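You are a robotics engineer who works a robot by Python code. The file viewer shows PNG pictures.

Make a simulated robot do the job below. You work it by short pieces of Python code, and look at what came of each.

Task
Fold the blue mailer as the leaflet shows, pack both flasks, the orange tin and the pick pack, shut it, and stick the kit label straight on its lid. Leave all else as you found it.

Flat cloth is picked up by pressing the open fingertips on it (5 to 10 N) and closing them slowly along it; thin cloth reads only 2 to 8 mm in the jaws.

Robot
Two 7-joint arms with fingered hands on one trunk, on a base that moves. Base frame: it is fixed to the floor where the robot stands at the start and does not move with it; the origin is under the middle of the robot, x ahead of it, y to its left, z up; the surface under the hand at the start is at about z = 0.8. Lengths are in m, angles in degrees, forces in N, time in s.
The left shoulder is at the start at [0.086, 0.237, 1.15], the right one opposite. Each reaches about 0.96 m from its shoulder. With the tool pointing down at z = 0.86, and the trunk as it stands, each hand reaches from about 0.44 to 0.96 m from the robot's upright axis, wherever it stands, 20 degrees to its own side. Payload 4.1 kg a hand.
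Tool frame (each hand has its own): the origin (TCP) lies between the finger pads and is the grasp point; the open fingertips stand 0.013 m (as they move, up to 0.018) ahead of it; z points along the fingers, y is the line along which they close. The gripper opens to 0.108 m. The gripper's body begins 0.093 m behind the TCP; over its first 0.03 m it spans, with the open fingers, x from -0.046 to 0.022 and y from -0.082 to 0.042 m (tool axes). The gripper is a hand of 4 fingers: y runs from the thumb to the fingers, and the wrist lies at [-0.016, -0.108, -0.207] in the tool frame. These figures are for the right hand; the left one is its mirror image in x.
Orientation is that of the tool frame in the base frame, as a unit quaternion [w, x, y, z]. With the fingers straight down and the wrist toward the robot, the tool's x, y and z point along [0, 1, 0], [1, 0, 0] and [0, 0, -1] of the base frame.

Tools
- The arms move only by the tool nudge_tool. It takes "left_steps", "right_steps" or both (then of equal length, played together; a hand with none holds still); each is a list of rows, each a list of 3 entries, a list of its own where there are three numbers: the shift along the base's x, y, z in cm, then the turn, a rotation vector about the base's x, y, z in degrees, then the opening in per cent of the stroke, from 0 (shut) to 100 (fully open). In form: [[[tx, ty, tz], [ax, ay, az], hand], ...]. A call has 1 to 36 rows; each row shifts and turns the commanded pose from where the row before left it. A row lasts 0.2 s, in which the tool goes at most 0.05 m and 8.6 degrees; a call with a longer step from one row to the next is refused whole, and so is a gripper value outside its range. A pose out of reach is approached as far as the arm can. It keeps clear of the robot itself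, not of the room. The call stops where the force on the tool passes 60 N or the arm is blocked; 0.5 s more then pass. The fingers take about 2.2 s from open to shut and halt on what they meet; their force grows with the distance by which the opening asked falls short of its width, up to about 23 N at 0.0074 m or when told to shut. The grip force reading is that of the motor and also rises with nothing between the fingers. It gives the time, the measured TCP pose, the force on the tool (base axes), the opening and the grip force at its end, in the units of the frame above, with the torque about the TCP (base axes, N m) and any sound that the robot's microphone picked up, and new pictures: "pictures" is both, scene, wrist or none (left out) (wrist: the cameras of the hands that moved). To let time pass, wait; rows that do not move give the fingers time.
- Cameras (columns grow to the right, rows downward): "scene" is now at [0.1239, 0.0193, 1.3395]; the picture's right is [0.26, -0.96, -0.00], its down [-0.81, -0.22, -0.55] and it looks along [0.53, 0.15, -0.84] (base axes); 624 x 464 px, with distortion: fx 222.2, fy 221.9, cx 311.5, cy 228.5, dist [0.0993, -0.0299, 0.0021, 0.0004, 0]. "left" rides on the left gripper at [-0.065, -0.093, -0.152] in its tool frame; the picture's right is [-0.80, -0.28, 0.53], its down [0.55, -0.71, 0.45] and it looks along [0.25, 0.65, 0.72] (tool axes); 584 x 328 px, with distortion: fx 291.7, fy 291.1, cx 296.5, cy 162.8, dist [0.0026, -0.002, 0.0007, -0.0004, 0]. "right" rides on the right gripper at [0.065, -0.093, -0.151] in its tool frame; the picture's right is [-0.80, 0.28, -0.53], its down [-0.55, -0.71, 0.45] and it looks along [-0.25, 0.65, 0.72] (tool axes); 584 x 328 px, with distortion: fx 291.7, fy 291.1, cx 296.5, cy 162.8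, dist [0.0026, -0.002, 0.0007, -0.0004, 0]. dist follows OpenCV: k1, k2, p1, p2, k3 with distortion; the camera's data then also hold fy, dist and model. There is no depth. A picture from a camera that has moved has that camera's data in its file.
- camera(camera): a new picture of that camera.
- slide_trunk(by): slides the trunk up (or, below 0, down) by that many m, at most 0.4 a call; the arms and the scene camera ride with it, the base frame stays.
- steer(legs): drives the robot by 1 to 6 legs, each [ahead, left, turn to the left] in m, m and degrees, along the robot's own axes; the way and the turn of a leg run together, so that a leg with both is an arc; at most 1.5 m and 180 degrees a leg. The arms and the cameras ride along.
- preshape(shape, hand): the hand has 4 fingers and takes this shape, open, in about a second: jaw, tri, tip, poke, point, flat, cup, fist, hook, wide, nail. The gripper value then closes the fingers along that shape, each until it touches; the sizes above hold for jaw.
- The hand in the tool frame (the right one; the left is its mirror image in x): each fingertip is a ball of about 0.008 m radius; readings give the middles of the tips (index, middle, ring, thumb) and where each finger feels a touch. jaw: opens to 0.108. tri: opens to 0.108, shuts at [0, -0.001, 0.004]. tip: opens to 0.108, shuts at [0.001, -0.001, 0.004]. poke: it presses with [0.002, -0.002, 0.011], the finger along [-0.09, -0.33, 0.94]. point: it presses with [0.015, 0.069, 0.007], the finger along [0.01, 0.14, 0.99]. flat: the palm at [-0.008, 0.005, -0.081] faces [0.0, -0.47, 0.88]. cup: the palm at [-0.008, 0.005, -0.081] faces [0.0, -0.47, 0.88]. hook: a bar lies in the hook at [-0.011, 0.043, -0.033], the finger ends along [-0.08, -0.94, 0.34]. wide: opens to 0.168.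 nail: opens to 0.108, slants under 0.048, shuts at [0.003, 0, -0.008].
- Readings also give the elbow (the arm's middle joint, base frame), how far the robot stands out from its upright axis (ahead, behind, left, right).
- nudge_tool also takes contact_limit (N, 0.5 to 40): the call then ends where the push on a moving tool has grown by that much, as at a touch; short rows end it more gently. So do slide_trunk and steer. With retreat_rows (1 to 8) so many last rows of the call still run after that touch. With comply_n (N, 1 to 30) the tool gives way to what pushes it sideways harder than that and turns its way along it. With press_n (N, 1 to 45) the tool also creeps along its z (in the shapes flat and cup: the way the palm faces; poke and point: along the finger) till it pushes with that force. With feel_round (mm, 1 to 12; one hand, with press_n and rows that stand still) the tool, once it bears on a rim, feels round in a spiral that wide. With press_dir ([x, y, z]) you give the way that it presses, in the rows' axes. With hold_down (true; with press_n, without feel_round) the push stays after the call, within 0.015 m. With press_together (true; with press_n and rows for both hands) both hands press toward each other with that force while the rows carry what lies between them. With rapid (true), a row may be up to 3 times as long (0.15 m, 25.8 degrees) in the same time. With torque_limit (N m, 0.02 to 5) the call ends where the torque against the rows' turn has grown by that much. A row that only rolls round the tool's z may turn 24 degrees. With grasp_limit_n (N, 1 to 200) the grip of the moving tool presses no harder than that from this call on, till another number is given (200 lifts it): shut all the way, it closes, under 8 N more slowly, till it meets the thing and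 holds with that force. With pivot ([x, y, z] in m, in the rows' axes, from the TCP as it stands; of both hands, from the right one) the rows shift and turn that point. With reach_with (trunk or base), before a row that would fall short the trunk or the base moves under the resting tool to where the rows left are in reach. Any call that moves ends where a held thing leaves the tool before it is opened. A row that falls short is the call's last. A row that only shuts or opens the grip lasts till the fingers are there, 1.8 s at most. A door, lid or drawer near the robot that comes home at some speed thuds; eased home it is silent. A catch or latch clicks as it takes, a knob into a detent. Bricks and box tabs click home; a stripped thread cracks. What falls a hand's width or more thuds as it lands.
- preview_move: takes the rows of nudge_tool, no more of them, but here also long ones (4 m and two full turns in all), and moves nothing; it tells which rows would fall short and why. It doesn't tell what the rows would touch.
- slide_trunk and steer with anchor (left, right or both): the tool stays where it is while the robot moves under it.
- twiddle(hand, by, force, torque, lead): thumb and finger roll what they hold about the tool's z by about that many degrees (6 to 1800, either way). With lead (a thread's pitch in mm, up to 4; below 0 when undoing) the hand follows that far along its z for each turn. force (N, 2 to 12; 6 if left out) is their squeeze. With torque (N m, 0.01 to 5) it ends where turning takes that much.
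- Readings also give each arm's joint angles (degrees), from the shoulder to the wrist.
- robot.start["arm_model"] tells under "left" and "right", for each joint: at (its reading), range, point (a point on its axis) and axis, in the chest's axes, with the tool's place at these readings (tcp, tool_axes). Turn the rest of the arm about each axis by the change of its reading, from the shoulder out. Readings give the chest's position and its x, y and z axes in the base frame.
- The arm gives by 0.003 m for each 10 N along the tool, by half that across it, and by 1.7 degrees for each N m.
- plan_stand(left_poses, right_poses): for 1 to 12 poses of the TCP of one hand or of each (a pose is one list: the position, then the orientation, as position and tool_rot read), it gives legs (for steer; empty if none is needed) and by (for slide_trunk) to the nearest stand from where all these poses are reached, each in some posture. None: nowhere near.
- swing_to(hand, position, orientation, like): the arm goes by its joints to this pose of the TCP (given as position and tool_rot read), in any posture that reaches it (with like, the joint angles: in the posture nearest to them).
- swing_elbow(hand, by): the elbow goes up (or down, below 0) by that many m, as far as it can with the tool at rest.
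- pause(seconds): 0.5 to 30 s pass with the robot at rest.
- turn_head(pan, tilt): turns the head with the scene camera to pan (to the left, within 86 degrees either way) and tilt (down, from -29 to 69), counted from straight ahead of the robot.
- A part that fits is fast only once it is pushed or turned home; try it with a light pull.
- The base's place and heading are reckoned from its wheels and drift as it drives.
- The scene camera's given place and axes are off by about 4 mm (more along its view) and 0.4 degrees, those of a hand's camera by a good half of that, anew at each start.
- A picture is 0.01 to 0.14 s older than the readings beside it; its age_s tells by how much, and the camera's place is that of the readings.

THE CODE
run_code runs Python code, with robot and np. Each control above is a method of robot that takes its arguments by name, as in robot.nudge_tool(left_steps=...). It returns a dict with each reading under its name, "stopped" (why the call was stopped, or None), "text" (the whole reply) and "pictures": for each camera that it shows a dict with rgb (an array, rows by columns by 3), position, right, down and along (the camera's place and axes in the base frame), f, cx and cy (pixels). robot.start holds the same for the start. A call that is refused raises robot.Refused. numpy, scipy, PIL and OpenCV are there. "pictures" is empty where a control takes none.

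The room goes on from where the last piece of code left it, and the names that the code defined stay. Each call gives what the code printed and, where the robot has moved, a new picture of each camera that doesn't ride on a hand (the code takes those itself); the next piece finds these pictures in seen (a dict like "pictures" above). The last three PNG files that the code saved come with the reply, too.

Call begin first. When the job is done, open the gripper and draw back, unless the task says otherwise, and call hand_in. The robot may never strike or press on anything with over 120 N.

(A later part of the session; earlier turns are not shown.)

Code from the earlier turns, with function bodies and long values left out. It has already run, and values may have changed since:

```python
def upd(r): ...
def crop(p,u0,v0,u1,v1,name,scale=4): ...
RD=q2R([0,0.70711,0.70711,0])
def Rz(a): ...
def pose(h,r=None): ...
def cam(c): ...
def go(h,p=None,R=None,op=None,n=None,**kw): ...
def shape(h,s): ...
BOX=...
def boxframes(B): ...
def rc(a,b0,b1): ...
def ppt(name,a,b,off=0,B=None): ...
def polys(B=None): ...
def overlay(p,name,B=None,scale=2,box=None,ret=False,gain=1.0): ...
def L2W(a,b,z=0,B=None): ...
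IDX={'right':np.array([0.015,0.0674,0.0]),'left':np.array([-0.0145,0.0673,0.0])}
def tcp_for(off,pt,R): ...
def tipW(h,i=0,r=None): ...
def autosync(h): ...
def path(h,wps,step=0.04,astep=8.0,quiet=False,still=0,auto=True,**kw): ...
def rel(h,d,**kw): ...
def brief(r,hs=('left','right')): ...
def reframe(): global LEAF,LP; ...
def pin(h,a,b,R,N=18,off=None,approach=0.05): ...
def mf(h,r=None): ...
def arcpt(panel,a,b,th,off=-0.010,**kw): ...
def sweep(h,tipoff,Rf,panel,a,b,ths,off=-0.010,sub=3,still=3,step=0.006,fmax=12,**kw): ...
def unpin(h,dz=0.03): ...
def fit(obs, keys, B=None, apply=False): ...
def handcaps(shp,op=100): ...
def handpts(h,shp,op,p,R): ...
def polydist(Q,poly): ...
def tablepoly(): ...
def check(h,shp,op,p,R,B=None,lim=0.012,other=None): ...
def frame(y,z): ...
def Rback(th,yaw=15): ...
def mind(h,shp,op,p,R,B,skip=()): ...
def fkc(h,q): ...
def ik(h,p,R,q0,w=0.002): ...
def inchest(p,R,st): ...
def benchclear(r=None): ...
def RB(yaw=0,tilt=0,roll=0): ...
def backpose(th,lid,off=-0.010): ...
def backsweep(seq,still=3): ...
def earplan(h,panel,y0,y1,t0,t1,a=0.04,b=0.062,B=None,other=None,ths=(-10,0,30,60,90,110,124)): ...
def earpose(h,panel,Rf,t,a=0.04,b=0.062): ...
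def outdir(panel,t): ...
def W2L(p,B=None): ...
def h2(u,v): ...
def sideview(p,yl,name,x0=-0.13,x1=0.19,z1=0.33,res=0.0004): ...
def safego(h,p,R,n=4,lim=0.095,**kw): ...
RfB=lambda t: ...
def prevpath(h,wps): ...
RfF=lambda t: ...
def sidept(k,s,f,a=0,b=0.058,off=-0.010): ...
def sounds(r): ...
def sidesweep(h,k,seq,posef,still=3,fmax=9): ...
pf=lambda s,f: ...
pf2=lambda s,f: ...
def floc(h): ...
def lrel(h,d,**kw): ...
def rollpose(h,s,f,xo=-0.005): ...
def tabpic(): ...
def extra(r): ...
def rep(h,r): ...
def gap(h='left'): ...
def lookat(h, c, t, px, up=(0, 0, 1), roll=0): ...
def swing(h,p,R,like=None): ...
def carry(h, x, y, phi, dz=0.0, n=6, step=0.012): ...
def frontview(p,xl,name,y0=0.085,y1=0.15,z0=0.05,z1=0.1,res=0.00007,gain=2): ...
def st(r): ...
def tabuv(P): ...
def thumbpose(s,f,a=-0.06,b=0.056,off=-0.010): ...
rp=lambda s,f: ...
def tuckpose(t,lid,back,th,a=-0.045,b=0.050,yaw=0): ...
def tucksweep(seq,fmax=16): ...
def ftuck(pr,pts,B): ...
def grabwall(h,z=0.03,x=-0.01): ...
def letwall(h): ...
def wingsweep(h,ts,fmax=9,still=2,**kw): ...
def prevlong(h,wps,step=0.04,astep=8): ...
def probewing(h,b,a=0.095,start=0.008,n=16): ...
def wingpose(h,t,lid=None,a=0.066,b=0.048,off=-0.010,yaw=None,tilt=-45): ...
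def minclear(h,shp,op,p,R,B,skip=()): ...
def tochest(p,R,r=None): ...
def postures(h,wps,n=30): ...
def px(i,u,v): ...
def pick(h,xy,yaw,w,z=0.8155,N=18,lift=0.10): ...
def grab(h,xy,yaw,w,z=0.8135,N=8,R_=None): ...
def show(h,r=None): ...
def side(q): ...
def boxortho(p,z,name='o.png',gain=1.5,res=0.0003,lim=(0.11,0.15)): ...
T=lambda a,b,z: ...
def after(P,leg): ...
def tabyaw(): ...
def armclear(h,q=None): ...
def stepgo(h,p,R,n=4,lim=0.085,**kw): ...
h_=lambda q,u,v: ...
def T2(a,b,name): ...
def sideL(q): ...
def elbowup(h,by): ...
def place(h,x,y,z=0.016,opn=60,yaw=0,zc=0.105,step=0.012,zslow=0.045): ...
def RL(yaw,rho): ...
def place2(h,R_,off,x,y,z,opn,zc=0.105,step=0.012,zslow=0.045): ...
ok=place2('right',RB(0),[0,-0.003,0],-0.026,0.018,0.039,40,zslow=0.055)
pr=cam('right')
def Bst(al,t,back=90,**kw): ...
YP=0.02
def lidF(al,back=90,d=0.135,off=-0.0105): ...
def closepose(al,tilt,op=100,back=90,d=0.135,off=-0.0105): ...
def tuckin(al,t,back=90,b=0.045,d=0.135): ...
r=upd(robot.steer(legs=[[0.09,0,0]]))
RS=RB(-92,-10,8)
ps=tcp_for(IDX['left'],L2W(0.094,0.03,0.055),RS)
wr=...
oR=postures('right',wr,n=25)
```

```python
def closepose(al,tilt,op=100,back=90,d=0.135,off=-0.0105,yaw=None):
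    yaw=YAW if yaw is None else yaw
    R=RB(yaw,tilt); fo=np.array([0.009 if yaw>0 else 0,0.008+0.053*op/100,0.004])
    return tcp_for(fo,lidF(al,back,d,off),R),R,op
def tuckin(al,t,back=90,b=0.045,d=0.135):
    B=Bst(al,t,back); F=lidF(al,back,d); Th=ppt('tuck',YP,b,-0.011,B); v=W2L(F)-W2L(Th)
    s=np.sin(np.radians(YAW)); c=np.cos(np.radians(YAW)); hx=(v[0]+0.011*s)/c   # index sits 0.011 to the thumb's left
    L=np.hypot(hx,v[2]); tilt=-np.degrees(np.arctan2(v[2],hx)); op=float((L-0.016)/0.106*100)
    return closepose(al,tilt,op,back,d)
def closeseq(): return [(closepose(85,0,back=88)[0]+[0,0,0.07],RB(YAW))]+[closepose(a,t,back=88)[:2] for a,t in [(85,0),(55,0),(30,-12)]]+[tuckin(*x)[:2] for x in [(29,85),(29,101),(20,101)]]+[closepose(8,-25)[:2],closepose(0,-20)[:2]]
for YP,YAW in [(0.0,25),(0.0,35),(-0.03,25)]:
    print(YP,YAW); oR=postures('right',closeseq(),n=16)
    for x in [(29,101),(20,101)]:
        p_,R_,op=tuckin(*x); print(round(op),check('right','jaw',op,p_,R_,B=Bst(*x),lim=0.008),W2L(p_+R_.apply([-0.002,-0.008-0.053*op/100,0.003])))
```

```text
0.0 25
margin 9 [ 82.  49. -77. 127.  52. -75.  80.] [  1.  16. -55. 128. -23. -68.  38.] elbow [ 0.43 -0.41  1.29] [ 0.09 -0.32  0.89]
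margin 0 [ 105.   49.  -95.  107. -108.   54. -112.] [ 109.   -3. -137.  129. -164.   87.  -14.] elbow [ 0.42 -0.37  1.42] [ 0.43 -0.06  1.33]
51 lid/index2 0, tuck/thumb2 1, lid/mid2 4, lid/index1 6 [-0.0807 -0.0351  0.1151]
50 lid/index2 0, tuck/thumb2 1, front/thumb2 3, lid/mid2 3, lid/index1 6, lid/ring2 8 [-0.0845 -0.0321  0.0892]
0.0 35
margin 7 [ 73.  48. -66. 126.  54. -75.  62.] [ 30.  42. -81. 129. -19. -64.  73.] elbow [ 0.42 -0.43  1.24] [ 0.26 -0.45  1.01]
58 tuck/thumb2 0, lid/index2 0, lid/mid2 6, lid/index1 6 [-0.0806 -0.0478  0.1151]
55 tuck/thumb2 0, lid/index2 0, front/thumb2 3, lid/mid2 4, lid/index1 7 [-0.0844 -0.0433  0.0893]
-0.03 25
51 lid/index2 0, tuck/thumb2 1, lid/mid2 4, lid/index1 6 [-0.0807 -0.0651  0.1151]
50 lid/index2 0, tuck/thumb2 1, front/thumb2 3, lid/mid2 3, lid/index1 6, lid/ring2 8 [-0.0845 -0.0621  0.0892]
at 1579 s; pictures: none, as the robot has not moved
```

```python
x0=BOX['x']
for dx in (0.03,0.06):
    BOX['x']=x0+dx
    YP,YAW=0.07,22
    print('dx',dx,'right'); oR=postures('right',closeseq(),n=14)
    RS=RB(-86,-10,6); ps=tcp_for(IDX['left'],L2W(0.094,0.06,0.055),RS)
    print(check('left','point',100,ps,RS,B=Bst(24,100),lim=0.008))
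    print('left'); oL=postures('left',[(ps+[-0.05,0.15,0.12],RS),(ps+[0.02,0.05,0.08],RS),(ps+[0.02,0,0],RS),(ps,RS)],n=14)
BOX['x']=x0
```

```text
dx 0.03 right
margin 16 [ 87.  37. -80. 115.  53. -76.  83.] [ 13.  11. -62. 117. -27. -74.  50.] elbow [ 0.46 -0.33  1.3 ] [ 0.17 -0.28  0.89]
margin 4 [ 104.   37.  -91.   94. -107.   58. -111.] [ 107.    1. -126.  117. -157.   79.  -29.] elbow [ 0.45 -0.3   1.4 ] [ 0.44 -0.08  1.33]
back/index1 1, back/index2 2, back/thumb1 2, lid/thumb1 2, lid/index1 3, sL/thumb1 3, wL/thumb1 4, back/thumb2 4, ebL/thumb1 4, lid/thumb2 4, wL/thumb2 6, pL/thumb1 6, lid/index2 6, ebL/thumb2 7, sL/thumb2 7
left
margin 37 [ 50.  57. -41.  80. 117. -78. -63.] [ 52.  33. -44.  62. 101. -72. -65.] elbow [0.34 0.51 1.17] [0.4  0.38 1.09]
margin 28 [ 61.  61. -78.  61. -37.  71.  87.] [ 60.  35. -79.  40. -39.  65.  85.] elbow [0.35 0.51 1.21] [0.41 0.38 1.13]
margin 9 [ 96.   8. 137.  82.  95. 106.  24.] [ 79.  -7. 126.  60. 123.  99.  44.] elbow [0.47 0.19 1.29] [0.44 0.13 1.16]
margin 7 [  93.    9.  131.   57.  -74. -108. -131.] [  80.   -4.  113.   38.  -48.  -95. -113.] elbow [0.47 0.2  1.28] [0.45 0.15 1.17]
margin 4 [ 100.   48. -143.   64. -160.  -65. -112.] [  87.   25. -139.   42. -155.  -61. -108.] elbow [0.43 0.39 1.37] [0.47 0.28 1.25]
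dx 0.06 right
margin 20 [ 83.  35. -75. 109.  52. -77.  77.] [ 18.  13. -62. 114. -23. -74.  54.] elbow [ 0.46 -0.33  1.27] [ 0.21 -0.29  0.9 ]
margin 2 [ 104.   36.  -93.   88. -104.   55. -116.] [ 106.    5. -125.  114. -158.   75.  -33.] elbow [ 0.45 -0.3   1.4 ] [ 0.45 -0.1   1.33]
back/index1 1, back/index2 2, back/thumb1 2, lid/thumb1 2, lid/index1 3, sL/thumb1 3, wL/thumb1 4, back/thumb2 4, ebL/thumb1 4, lid/thumb2 4, wL/thumb2 6, pL/thumb1 6, lid/index2 6, ebL/thumb2 7, sL/thumb2 7
left
margin 26 [ 54.  53. -42.  71. 116. -81. -66.] [ 58.  27. -42.  47. 102. -75. -72.] elbow [0.36 0.49 1.17] [0.42 0.34 1.11]
at 1579 s; pictures: none, as the robot has not moved
```

```python
r=upd(robot.steer(legs=[[-0.042,0,0]])); print(r['stopped'], r['robot x, y, heading']); reframe()
YP,YAW=0.07,22
RS=RB(-92,-10,8); ps=tcp_for(IDX['left'],L2W(0.094,0.055,0.055),RS)
shape('left','point')
swing('left',[0.60,0.36,1.10],RS,like=[50,65,-42,95,117,-80,-63]); print(armclear('left'))
stepgo('left',ps+[-0.04,0.20,0.07],RS,n=3)
shape('right','jaw'); elbowup('right',0.15)
stepgo('right',L2W(-0.08,-0.10,0.27),RB(YAW),n=3)
pr=cam('right'); overlay(pr,'r.png',gain=1.3); pL=cam('left'); overlay(pL,'l.png',gain=1.3)
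```

```text
None [-0.3135, 0.1106, 23.2]
box [0.5921 0.0148 0.    ] -2.8157999999999994 {'corner': array([0.4287, 0.2229, 0.8   ]), 'backleft': array([1.1219, 0.2127, 0.8   ]), 'frontright': array([ 0.4133, -0.4986,  0.8   ]), 'bench': array([0.1814, 0.5179, 0.8   ]), 'rum': array([ 0.4737, -0.2879,  0.82  ]), 'tin': array([ 0.4951, -0.4285,  0.82  ]), 'picks': array([ 0.5514, -0.5783,  0.82  ]), 'punch': array([ 0.7293, -0.3037,  0.8145]), 'labFR': array([ 0.9319, -0.5844,  0.8711]), 'labFL': array([ 0.9387, -0.5096,  0.871 ]), 'labBR': array([ 1.0473, -0.5917,  0.8733]), 'labBL': array([ 1.0537, -0.516 ,  0.8733]), 'disp': array([ 0.9738, -0.4895,  0.8016]), 'punchdir': array([ 0.7494, -0.2579,  0.8147])}
None [58.1, 70.5, -40.2, 81.6, 131.0, -92.4, -63.4] 0.32576499179005763
{'box': 0.392, 'leaf': 0.92, 'wall': 0.484, 'low': 0.448}
{'box': 0.309, 'leaf': 0.866, 'wall': 0.412, 'low': 0.257} [55.4, 48.2, -43.3, 54.0, 116.0, -90.8, -81.1]
elbow [ 0.24 -0.44  0.98] [21.9, 35.4, -26.8, 144.2, 25.2, -107.8, 45.5] {'box': 0.254, 'leaf': 0.419, 'wall': 0.696, 'low': 0.181} None
{'box': 0.247, 'leaf': 0.368, 'wall': 0.686, 'low': 0.264} [46.4, 33.7, -40.8, 142.8, 38.8, -112.3, 61.7]
at 1592 s; pictures: scene, r.png, l.png
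```

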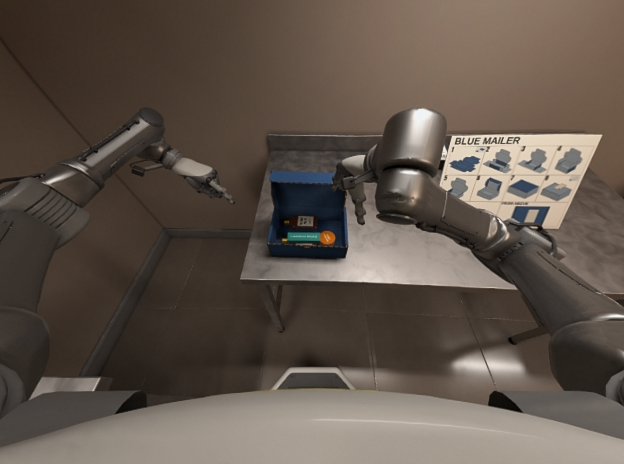

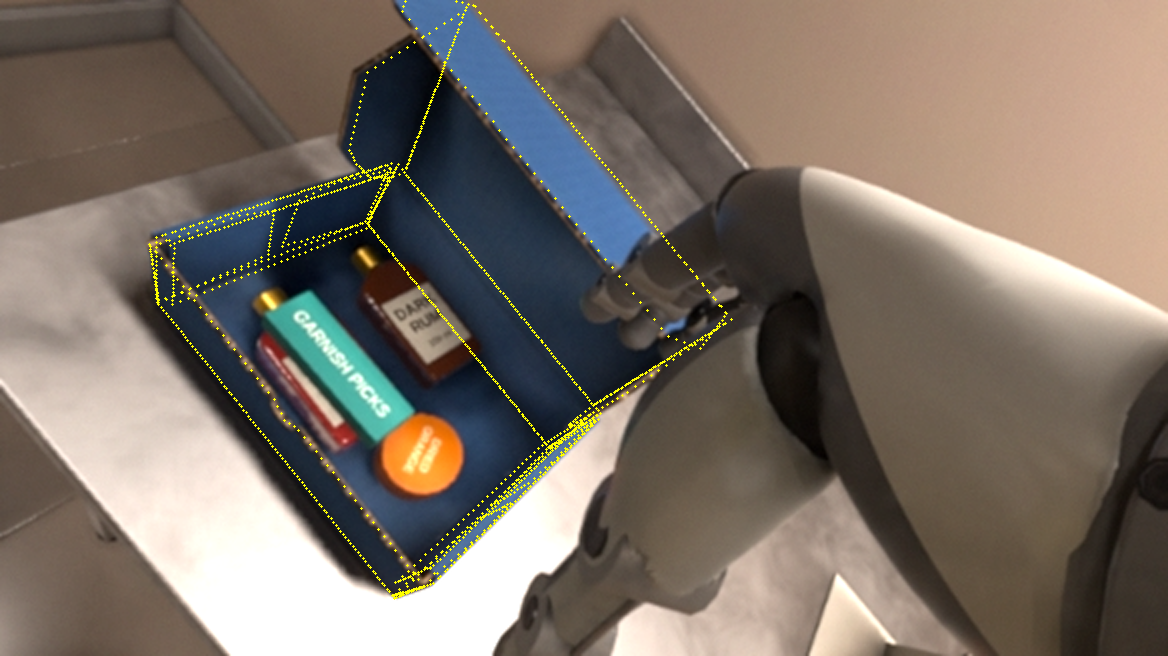

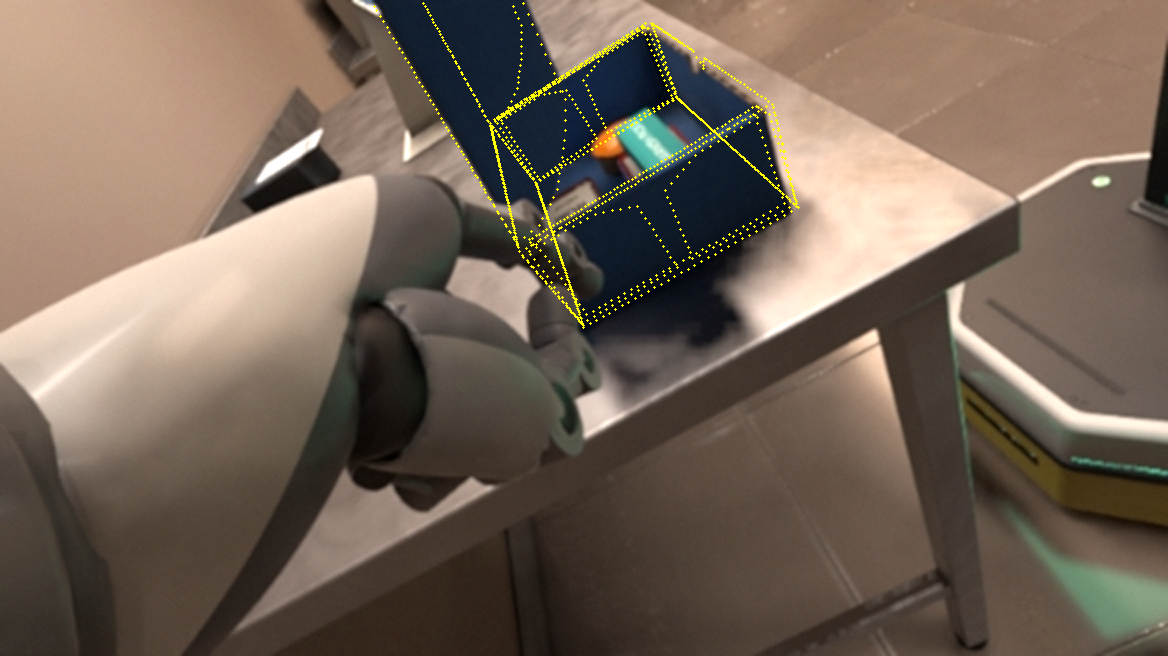

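```python
p0,R0,op=closepose(85,0,back=86,off=-0.026,d=0.137)
print(check('right','jaw',100,p0,R0,lim=0.015))
t=prevlong('right',[(p0+[-0.03,-0.05,0.075],R0),(p0+[0,0,0.065],R0),(p0,R0)]); print(t)
r=path('right',[(L2W(-0.06,-0.09,0.30),R0),(p0+[-0.02,-0.03,0.075],R0),(p0+[0,0,0.065],R0)],quiet=True,step=0.025); print(r['right_joint angles'])
r=go('right',p0,R0,quiet=True,step=0.012); rep('right',r)
def lidsweep(seq,f,fmax=5,still=2):
    for i in range(1,len(seq)):
        a=np.array(seq[i-1],float); b=np.array(seq[i],float); n=max(1,int(np.abs(b-a).max()/3))
        r=path('right',[f(*x) for x in np.linspace(a,b,n+1)[1:]],step=0.009,astep=3,quiet=True,still=still,auto=False)
        print(seq[i],'F',np.round(floc('right'),1),'L',np.round(floc('left'),1),[None if x is None else np.round(x,3).tolist() for x in r.get('right_touch') or []],r['right_joint angles'],r['stopped'] or '',r.get('heard') or '')
        if r['stopped'] or np.linalg.norm(mf('right'))>fmax or 'out of reach' in r['text']: return False
    return True
cp=lambda al,tilt: closepose(al,tilt,back=88)
go('right',*cp(84,0),quiet=True,step=0.006,auto=False)
ok=lidsweep([(84,0),(72,0),(62,0)],cp)
pr=cam('right'); overlay(pr,'r.png',B=Bst(62,72,88),gain=1.3); pL=cam('left'); overlay(pL,'l.png',B=Bst(62,72,88),gain=1.5,box=(150,0,450,190),scale=4)
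```

```text
tuck/thumb1 -5, tuck/thumb0 5, tuck/thumb2 5, lid/index1 10, tuck/index1 10, lid/index2 13, tuck/index2 14
every row is in reach
[69.4, 26.6, -56.4, 109.2, 43.3, -92.2, 64.6]
p [0.0476 0.0383 0.2207] F [ 0.5  0.7 -0.4] op 0.1056 gf 0.0   
(72, 0) F [1.1 0.  0.2] L [-0.  -0.2 -0. ] [[0.012, 0.049, -0.014], None, None, None] [61.3, 26.1, -62.3, 116.1, 34.1, -92.2, 69.8]  
(62, 0) F [ 1.3 -0.3  1.1] L [ 0.2 -0.3  0.5] [[0.011, 0.055, 0.006], None, None, None] [59.8, 25.6, -63.5, 119.4, 32.1, -94.4, 72.0]
at 1601 s; pictures: scene, r.png, l.png
```

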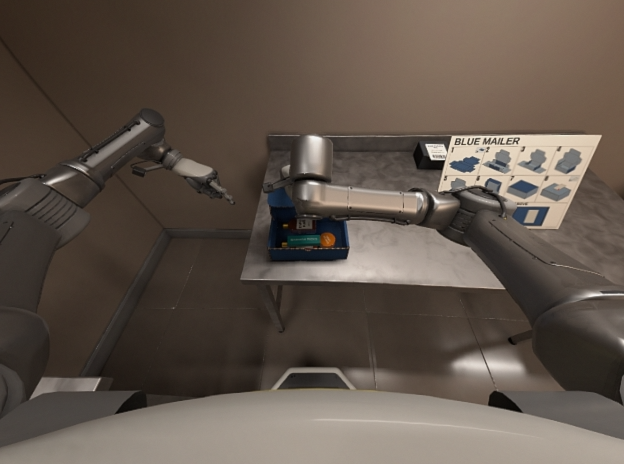

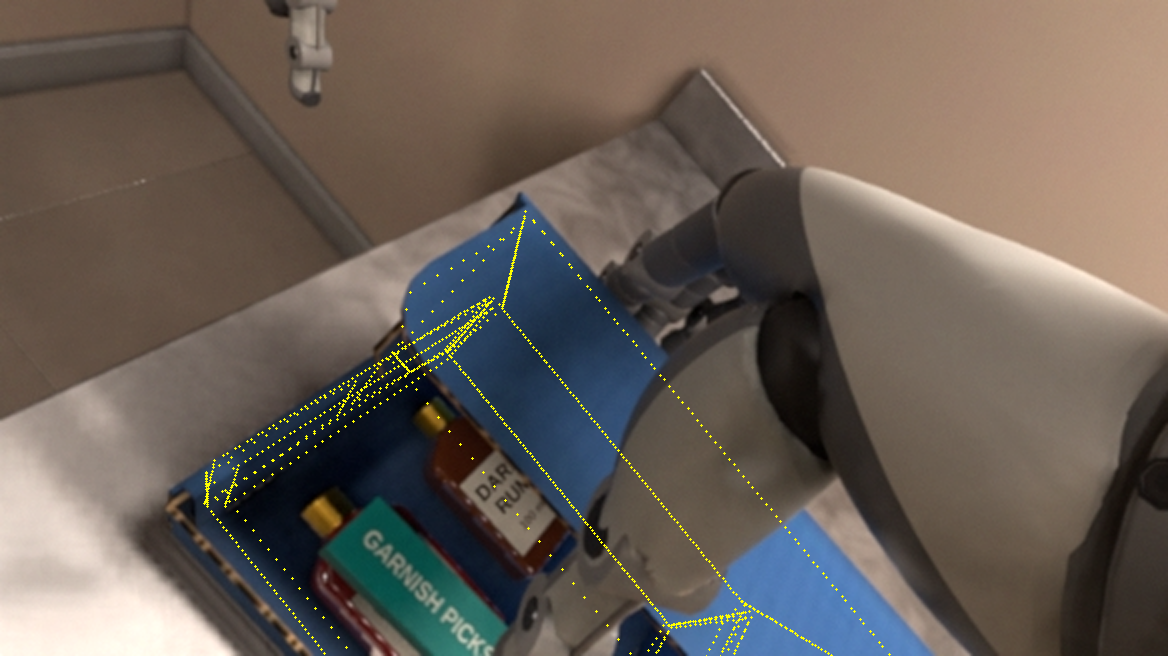

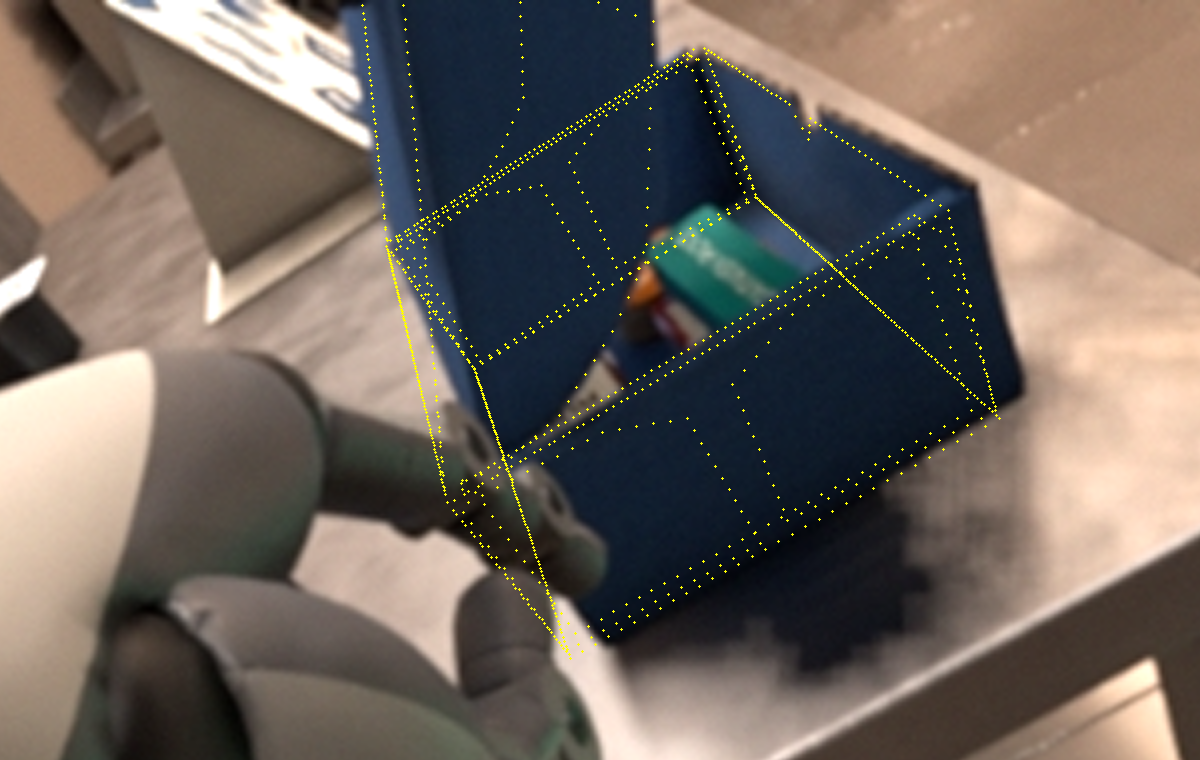

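```python
c4=lambda u,v:((u/4+150)*2,(v/4)*2)
B=Bst(64,72,89)
o=fit([(pr,(176,503),'front',0.122,0.0745),(pr,(520,196),'lid',0.114,0.157),(pL,c4(975,186),'sL',-0.0815,0.076),(pL,c4(1024,392),'base',0.124,-0.0815),(pL,c4(700,52),'front',-0.122,0.0745),(pL,c4(808,122),'front',0,0.0635)],['x','y','phi','lid'],B=B)
BOX.update(x=o['x'],y=o['y'],phi=o['phi'])
print(W2L(tipW('right')), W2L(lidF(180-89-o['lid'],89)))
```

```text
{'x': 0.5869, 'y': 0.0165, 'phi': 0.987, 'lid': 24.4853} res mm [0.8 0.9 1.2 1.7 2.3 3.8]
[0.0388 0.066  0.2032] [0.0386 0.07   0.2055]
at 1601 s; pictures: none, as the robot has not moved
```

```python
YP=0.062
cp2=lambda al,tilt,d: closepose(al,tilt,back=90,d=d)
go('right',*cp2(65,0,0.134),quiet=True,step=0.005,auto=False)
ok=lidsweep([(65,0,0.134),(55,0,0.126),(46,-3,0.119),(38,-6,0.114)],cp2)
pr=cam('right'); overlay(pr,'r.png',B=Bst(38,72,90),gain=1.3); pL=cam('left'); overlay(pL,'l.png',B=Bst(38,72,90),gain=1.5,box=(150,0,450,190),scale=4)
p=cam('scene'); crop(p,240,160,380,280,'c.png',7)
```

```text
(55, 0, 0.126) F [ 1.1 -0.2  1.9] L [ 0.3  0.5 -0. ] [[0.011, 0.055, 0.005], None, None, None] [57.3, 27.2, -64.9, 122.8, 30.5, -92.7, 70.1]  
(46, -3, 0.119) F [-0.3  0.3  7.1] L [0.2 0.2 0. ] [[0.009, 0.055, 0.007], None, None, [-0.008, -0.047, -0.021]] [54.1, 27.5, -68.0, 124.7, 22.6, -91.2, 71.6]
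at 1605 s; pictures: scene, r.png, l.png, c.png
```

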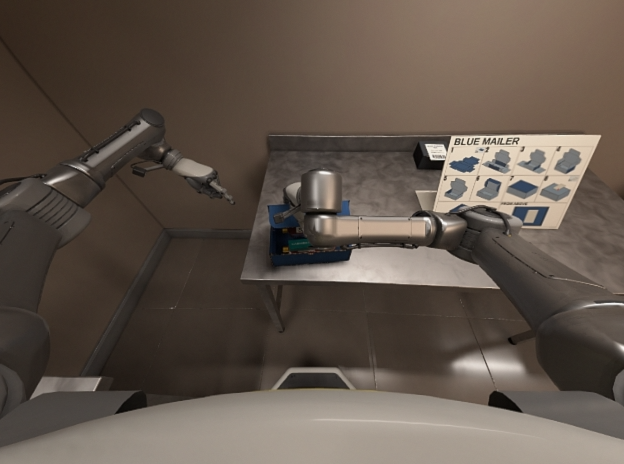

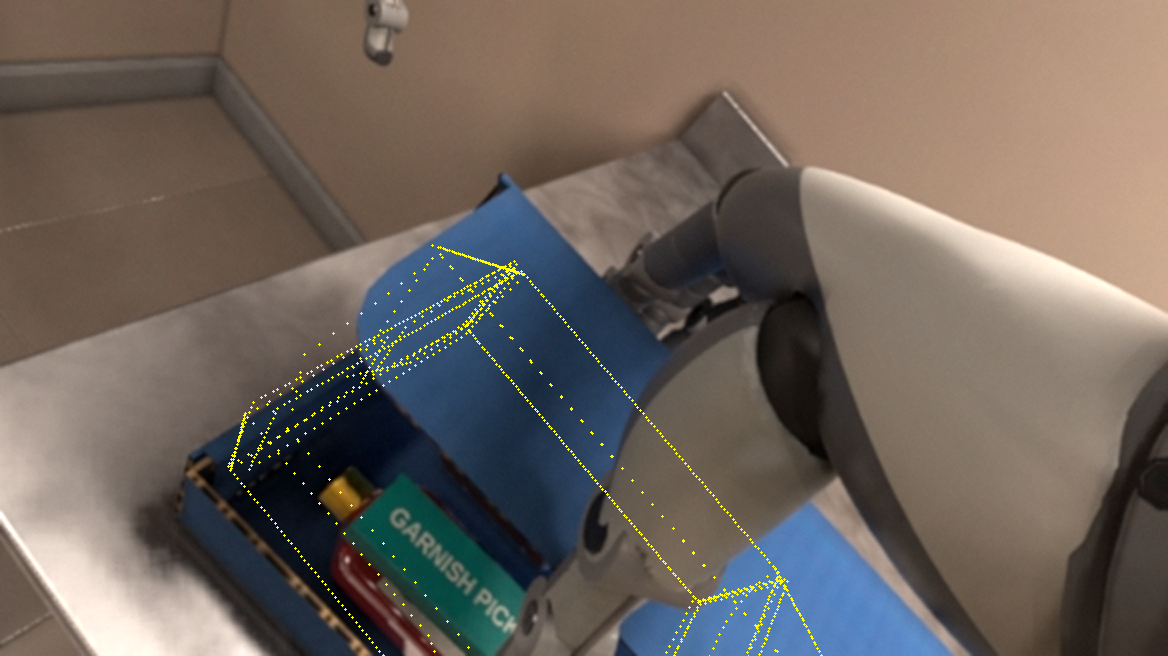

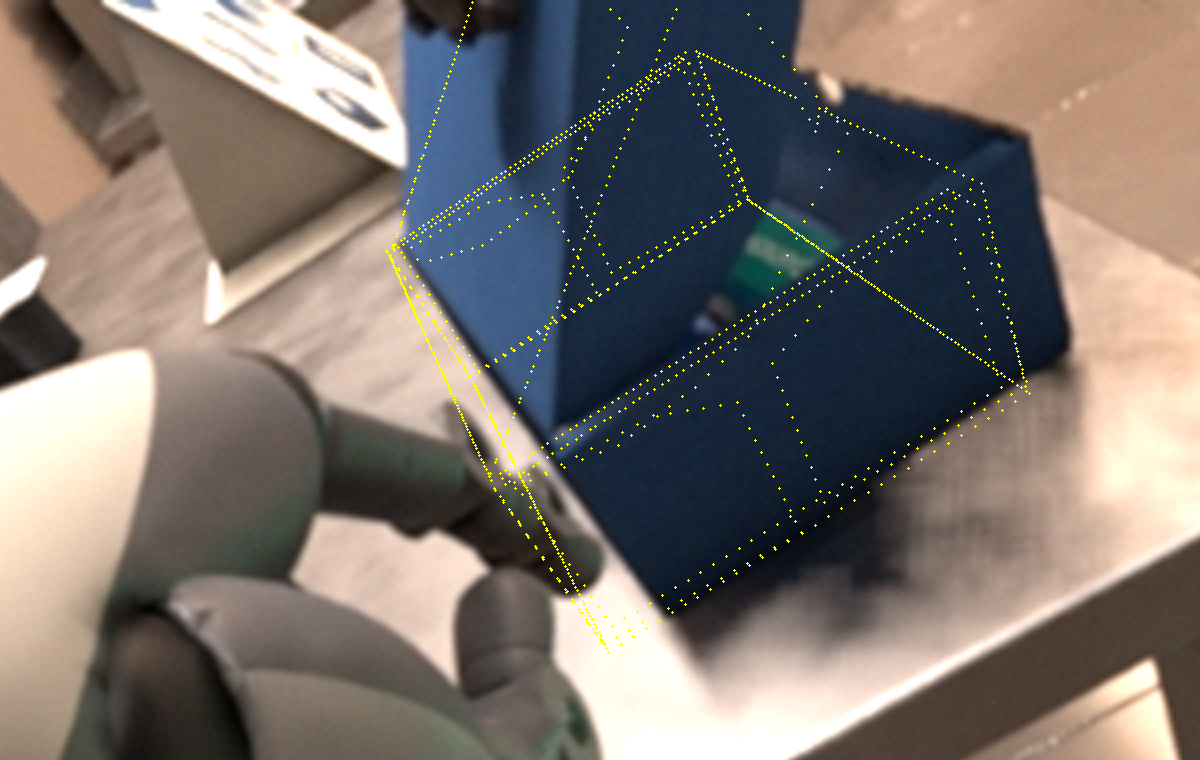

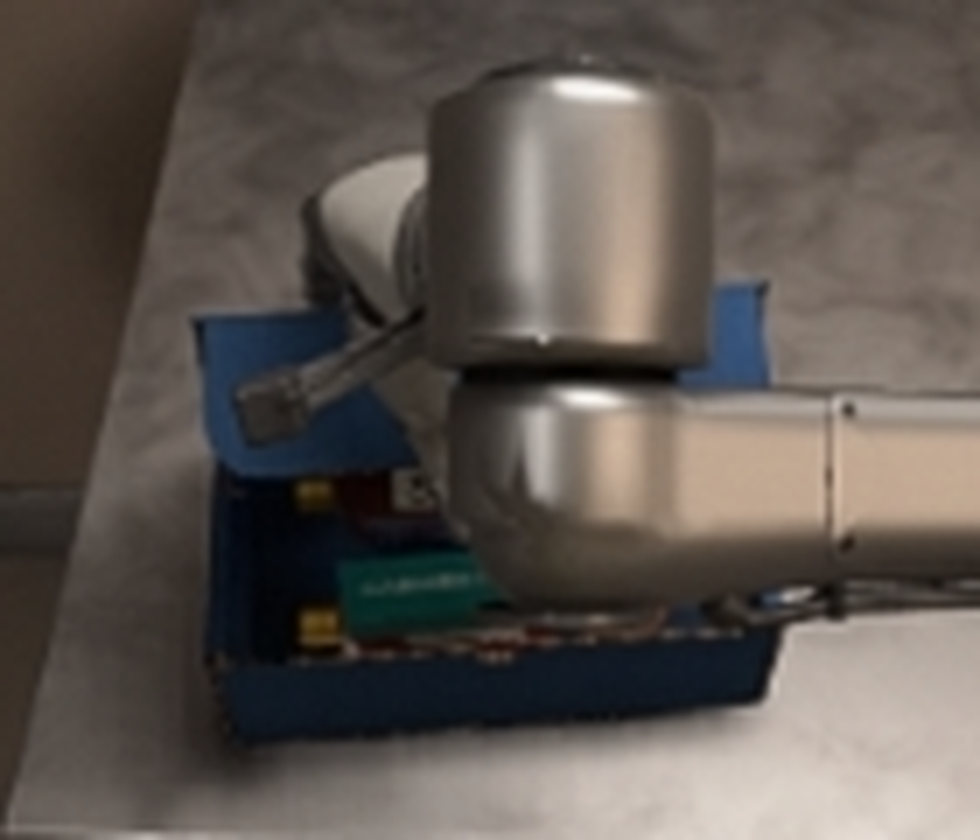

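```python
r=lrel('right',[0.002,0,0.006],step=0.003,still=2); rep('right',r); print(r.get('right_touch'))
B=Bst(56,76,90)
o=fit([(pr,(191,470),'front',0.122,0.0745),(pr,(505,176),'lid',0.114,0.157),(pL,c4(1028,138),'sL',-0.0815,0.076),(pL,c4(1070,345),'base',0.124,-0.0815),(pL,c4(668,612),'base',0.124,0.0815),(pL,c4(830,98),'front',0,0.0635)],['x','y','phi','lid','front'],B=B)
BOX.update(x=o['x'],y=o['y'],phi=o['phi'])
for c in [(0.13,0.135,0.20),(0.10,0.15,0.22),(0.0,0.2,0.2),(0.16,0.13,0.15)]:
  for roll in (0,30,-30):
    p_,R_=lookat('left',L2W(*c),L2W(0.05,0.117,0.078),(430,130),up=Rz(BOX['phi']).apply([0,-1,0.5]),roll=roll)
    print(c,roll,W2L(p_),np.round((Rz(BOX['phi']).inv()*R_*RD.inv()).as_rotvec(degrees=True)),check('left','point',100,p_,R_,B=Bst(56,76),lim=0.015,other=('right','jaw',100,*pose('right')))[:60],prevlong('left',[(p_,R_)])[:30])
```

```text
p [-0.0451  0.0321  0.177 ] F [ 1.6 -0.3  2.6] op 0.1064 gf 0.0   
[[0.0106, 0.0523, 0.0079], None, None, [-0.0069, -0.0475, -0.0106]]
{'x': 0.5727, 'y': 0.0133, 'phi': 5.4679, 'lid': 34.4106, 'front': 86.1327} res mm [1.9 1.4 1.8 1.5 2.4 3.5]
(0.13, 0.135, 0.2) 0 [0.1162 0.0869 0.0159] [   2.   29. -111.] back/index1 -10, back/index0 -7, base/index2 -6, back/index2 left hand would fall short: ro
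(0.13, 0.135, 0.2) 30 [0.0973 0.0463 0.0343] [   1.   11. -138.] back/mid0 -12, lid/index0 -11, back/mid1 -11, lid/mid0 -11,  every row is in reach
(0.13, 0.135, 0.2) -30 [0.1146 0.135  0.0099] [  2.  44. -82.] table/index1 -10, table/index2 -8, table/ring0 -5, table/rin left hand would fall short: ro
(0.1, 0.15, 0.22) 0 [0.134  0.0963 0.0401] [  10.   18. -102.] back/index1 11, back/index2 11, back/index0 14, table/index2 every row is in reach
(0.1, 0.15, 0.22) 30 [0.1168 0.0539 0.0561] [  14.    2. -129.] lid/index0 -12, lid/thumb2 -10, back/thumb2 -9, lid/thumb1 0 every row is in reach
(0.1, 0.15, 0.22) -30 [0.1277 0.1436 0.0314] [  6.  31. -74.] table/index2 -4, table/index1 9 every row is in reach
(0.0, 0.2, 0.2) 0 [0.1417 0.1214 0.0993] [ 21. -22. -80.]  every row is in reach
(0.0, 0.2, 0.2) 30 [0.1259 0.0808 0.1205] [  38.  -34. -102.] OTHER index2/palm -5, lid/index0 10, lid/index1 11, lid/palm every row is in reach
(0.0, 0.2, 0.2) -30 [0.1338 0.1594 0.0702] [  6. -10. -56.]  every row is in reach
(0.16, 0.13, 0.15) 0 [ 0.0714  0.0744 -0.0095] [ -22.   40. -119.] table/ring0 -12, back/thumb1 -12, back/index0 -11, back/mid0 left hand would fall short: ro
(0.16, 0.13, 0.15) 30 [0.0574 0.0374 0.0185] [ -29.   16. -144.] lid/index0 -12, back/thumb1 -11, back/thumb0 -11, lid/ring0  left hand would fall short: ro
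(0.16, 0.13, 0.15) -30 [ 0.072   0.1219 -0.0191] [-16.  60. -92.] table/palm -15, table/ring0 -12, back/index0 -11, back/thumb left hand would fall short: ro
at 1606 s; pictures: scene
```

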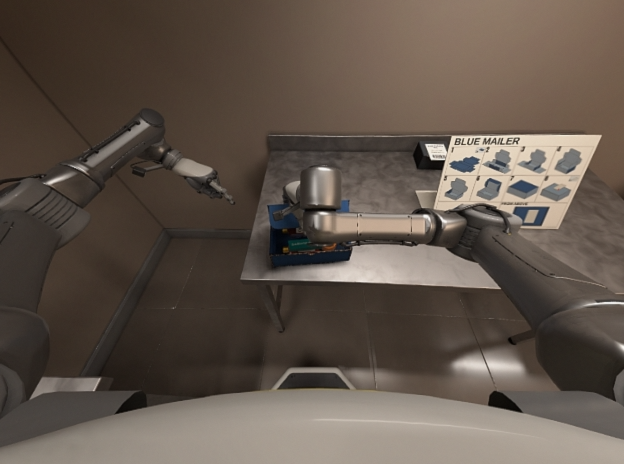

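```python
p_,R_=lookat('left',L2W(0.0,0.19,0.2),L2W(0.05,0.117,0.078),(430,130),up=Rz(BOX['phi']).apply([0,-1,0.5]),roll=-15)
print(check('left','point',100,p_,R_,B=Bst(56,76),lim=0.02,other=('right','jaw',100,*pose('right'))))
r=go('left',p_,R_,quiet=True,step=0.025); print(r['left_joint angles'])
pL=cam('left'); overlay(pL,'l.png',B=Bst(56,76,90),gain=1.6); crop(dict(pL,rgb=np.clip(pL['rgb']*2.0,0,255).astype(np.uint8)),340,40,540,200,'c.png',6)
```

```text
[44.6, 48.2, -57.8, 101.7, 46.9, -45.5, -5.6]
at 1608 s; pictures: scene, l.png, c.png
```

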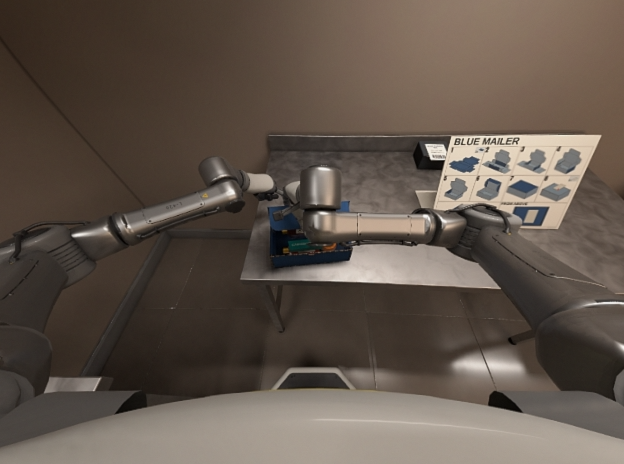

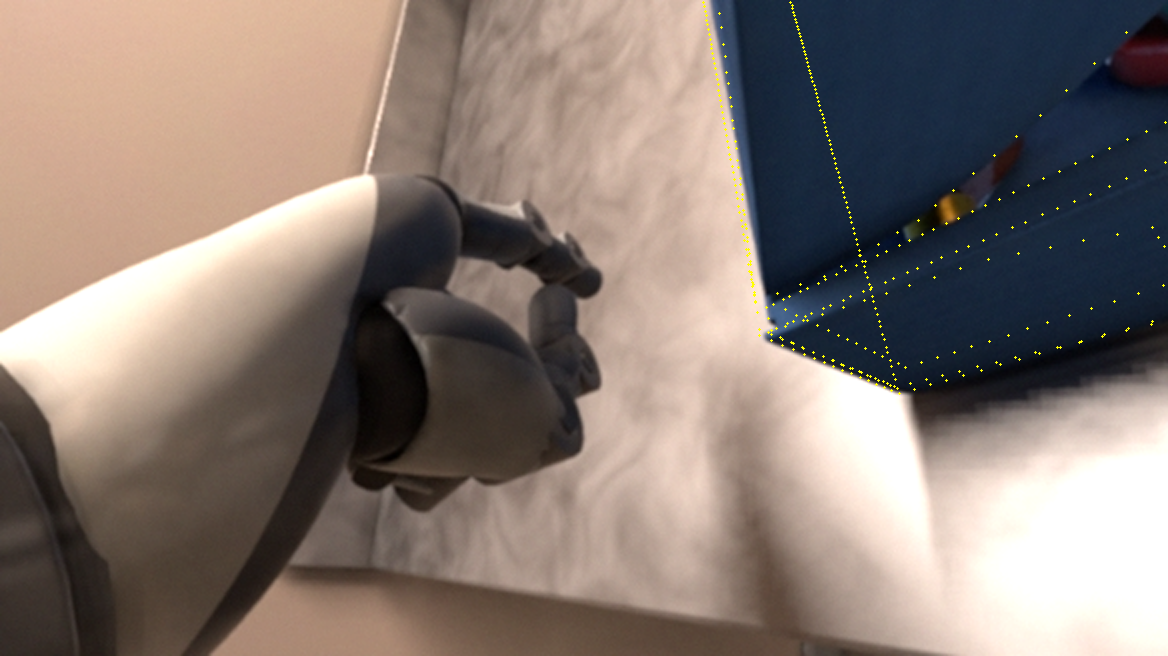

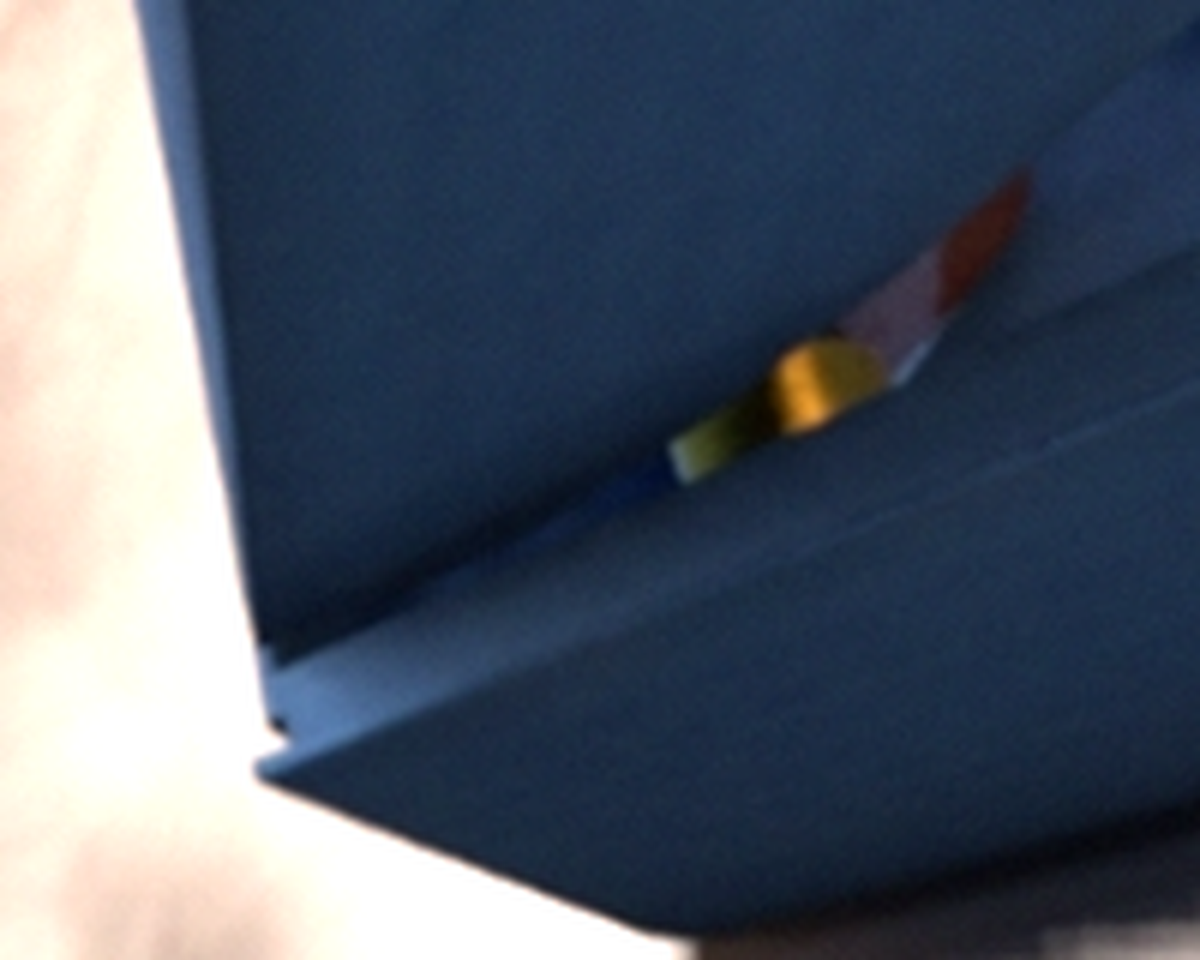

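```python
print(W2L(tipW('right')))
YAW=16
def cp3(al,tilt,d,yp):
    global YP
    YP=yp; return closepose(al,tilt,back=90,d=d)
for x in [(57,1,0.122,0.06),(59,3,0.138,0.02),(45,-2,0.136,0.02),(32,-10,0.134,0.02)]:
    p_,R_,op=cp3(*x); print(x,check('right','jaw',100,p_,R_,B=Bst(x[0],74),lim=0.015))
go('right',*cp3(57,1,0.122,0.06),quiet=True,step=0.004,astep=2,auto=False)
def lidsweep(seq,f,fmax=5,still=2,n=5):
    for i in range(1,len(seq)):
        a=np.array(seq[i-1],float); b=np.array(seq[i],float)
        r=path('right',[f(*x) for x in np.linspace(a,b,n+1)[1:]],step=0.009,astep=3,quiet=True,still=still,auto=False)
        print(seq[i],'F',np.round(floc('right'),1),'L',np.round(floc('left'),1),[None if x is None else np.round(x,3).tolist() for x in r.get('right_touch') or []],r['right_joint angles'],r['stopped'] or '',r.get('heard') or '')
        if r['stopped'] or np.linalg.norm(mf('right'))>fmax or 'out of reach' in r['text']: return False
    return True
ok=lidsweep([(57,1,0.122,0.06),(60,3,0.138,0.02),(52,0,0.136,0.02),(45,-2,0.135,0.02),(38,-6,0.134,0.02),(32,-10,0.133,0.02)],cp3,fmax=4,n=4)
pr=cam('right'); overlay(pr,'r.png',B=Bst(32,72,90),gain=1.3); pL=cam('left'); overlay(pL,'l.png',B=Bst(32,72,90),gain=1.5)
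```

```text
[0.022  0.0607 0.1753]
(57, 1, 0.122, 0.06) lid/index2 1, lid/index1 3, lid/mid2 5, tuck/thumb2 8, tuck/index1 9, lid/index0 11, lid/ring2 12, tuck/index0 12, tuck/thumb1 12
(59, 3, 0.138, 0.02) lid/index2 1, lid/index1 3, tuck/index1 5, lid/mid2 5, tuck/index2 7, lid/ring2 12
(45, -2, 0.136, 0.02) lid/index2 1, lid/mid2 4, lid/index1 6, tuck/index1 8, tuck/index2 10, lid/ring2 11
(32, -10, 0.134, 0.02) lid/index2 1, lid/mid2 3, lid/index1 7, lid/ring2 9, tuck/index1 11, tuck/index2 12
(60, 3, 0.138, 0.02) F [0.7 0.2 0.2] L [-0.1 -0.   0.1] [[0.01, 0.056, 0.008], None, None, None] [57.1, 32.1, -60.8, 128.5, 37.3, -96.9, 70.4]  
(52, 0, 0.136, 0.02) F [0.9 0.5 0.6] L [-0.1  0.1 -0.7] [[0.01, 0.049, 0.009], None, None, None] [54.0, 32.6, -63.7, 131.6, 30.3, -96.2, 72.0]  
(45, -2, 0.135, 0.02) F [ 0.7 -0.2  1.7] L [0.1 0.1 0.3] [[0.008, 0.052, 0.01], None, None, None] [51.6, 32.6, -66.3, 133.6, 24.9, -96.1, 73.1]  
(38, -6, 0.134, 0.02) F [0.9 0.2 1.3] L [0.1 0.3 0. ] [[0.009, 0.05, 0.01], None, None, None] [48.2, 33.0, -70.1, 134.8, 15.9, -94.4, 73.9]  
(32, -10, 0.133, 0.02) F [ 0.2 -0.4  1.2] L [-0.1  0.2  0. ] [[0.009, 0.049, 0.01], None, None, None] [45.4, 33.5, -74.0, 134.9, 7.0, -91.5, 75.3]
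at 1619 s; pictures: scene, r.png, l.png
```

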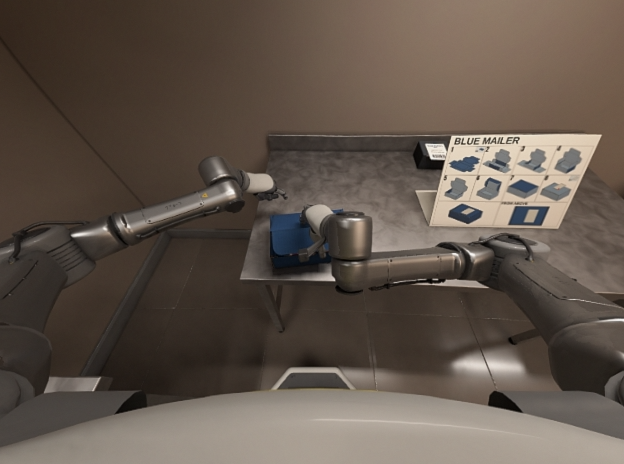

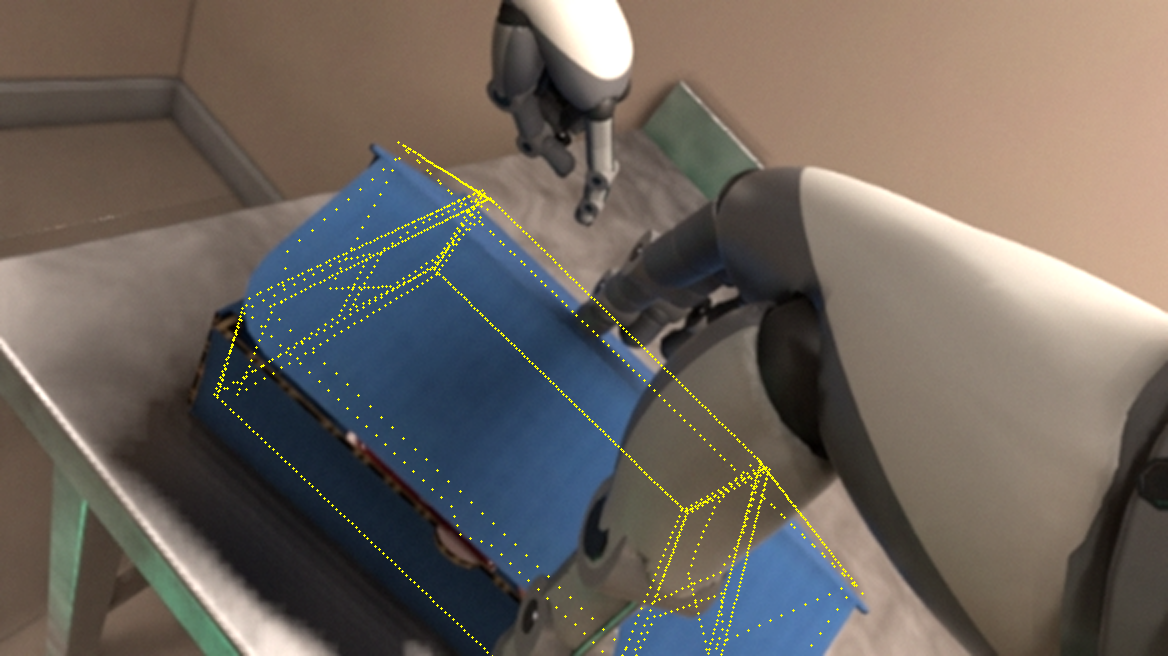

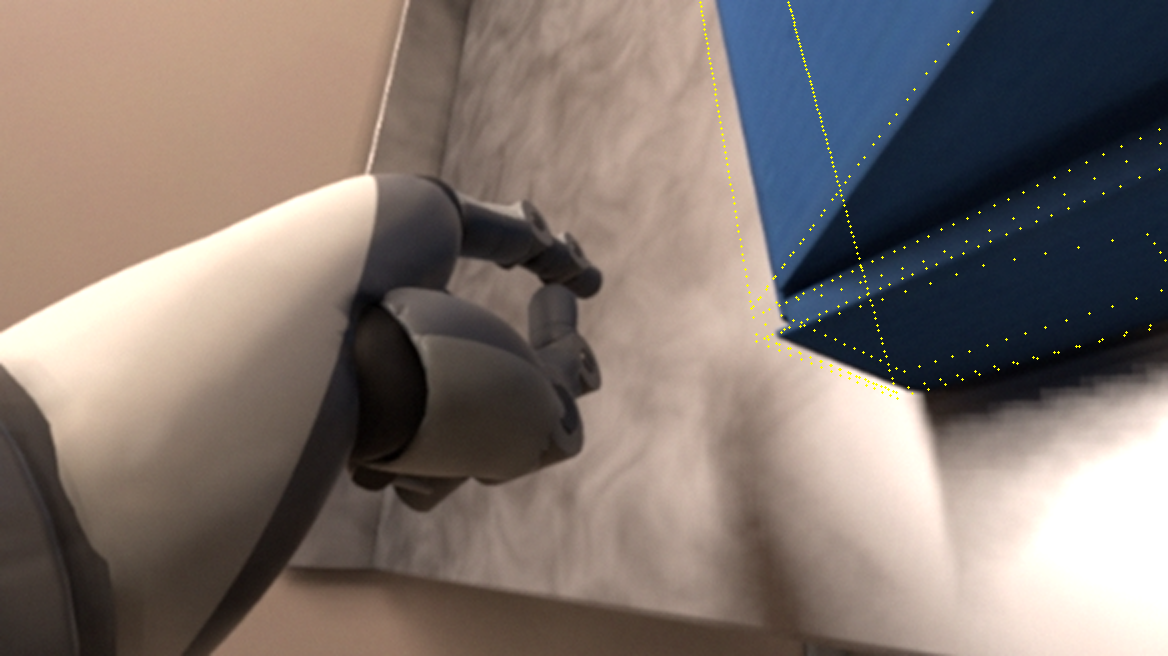

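```python
B=Bst(33,72,91)
o=fit([(pr,(221,327),'front',0.122,0.0745),(pr,(191,409),'base',0.124,-0.0815),(pr,(373,147),'lid',0.114,0.157),(pr,(866,610),'lid',-0.114,0.157),(pr,(452,558),'front',0,0.0635),(pL,(779,334),'sL',0.0815,0.076),(pL,(916,391),'base',0.124,0.0815),(pL,(781,294),'lid',0.114,0)],['x','y','phi','lid','front','back'],B=B)
BOX.update(x=o['x'],y=o['y'],phi=o['phi'],front=o['front']); AL=180-o['back']-o['lid']; print('alpha',AL, W2L(tipW('right')))
RS=RB(-92,-10,8); tb=lambda x,y,z: (tcp_for(IDX['left'],L2W(x,y,z),RS),RS)
wps=[tb(0.13,0.09,0.10),tb(0.112,0.005,0.06),tb(0.112,0.0,0.05),tb(0.092,0.0,0.05)]
for w in wps: print(check('left','point',100,*w,B=Bst(AL,72),lim=0.012,other=('right','jaw',100,*pose('right'))))
print(prevlong('left',wps))
```

```text
{'x': 0.5662, 'y': 0.0121, 'phi': 6.3679, 'lid': 56.2916, 'front': 84.4144, 'back': 91.6341} res mm [1.  3.3 2.3 0.7 1.5 1.4 2.1 1. ]
alpha 32.074299999999994 [-0.0254  0.0195  0.1547]



back/index2 -0, back/index1 0, lid/index1 3, back/thumb1 6, back/thumb0 7, lid/thumb0 7, lid/thumb1 8, back/thumb2 8, lid/index2 9, lid/index0 9, back/index0 9, lid/thumb2 9
every row is in reach
at 1619 s; pictures: scene
```

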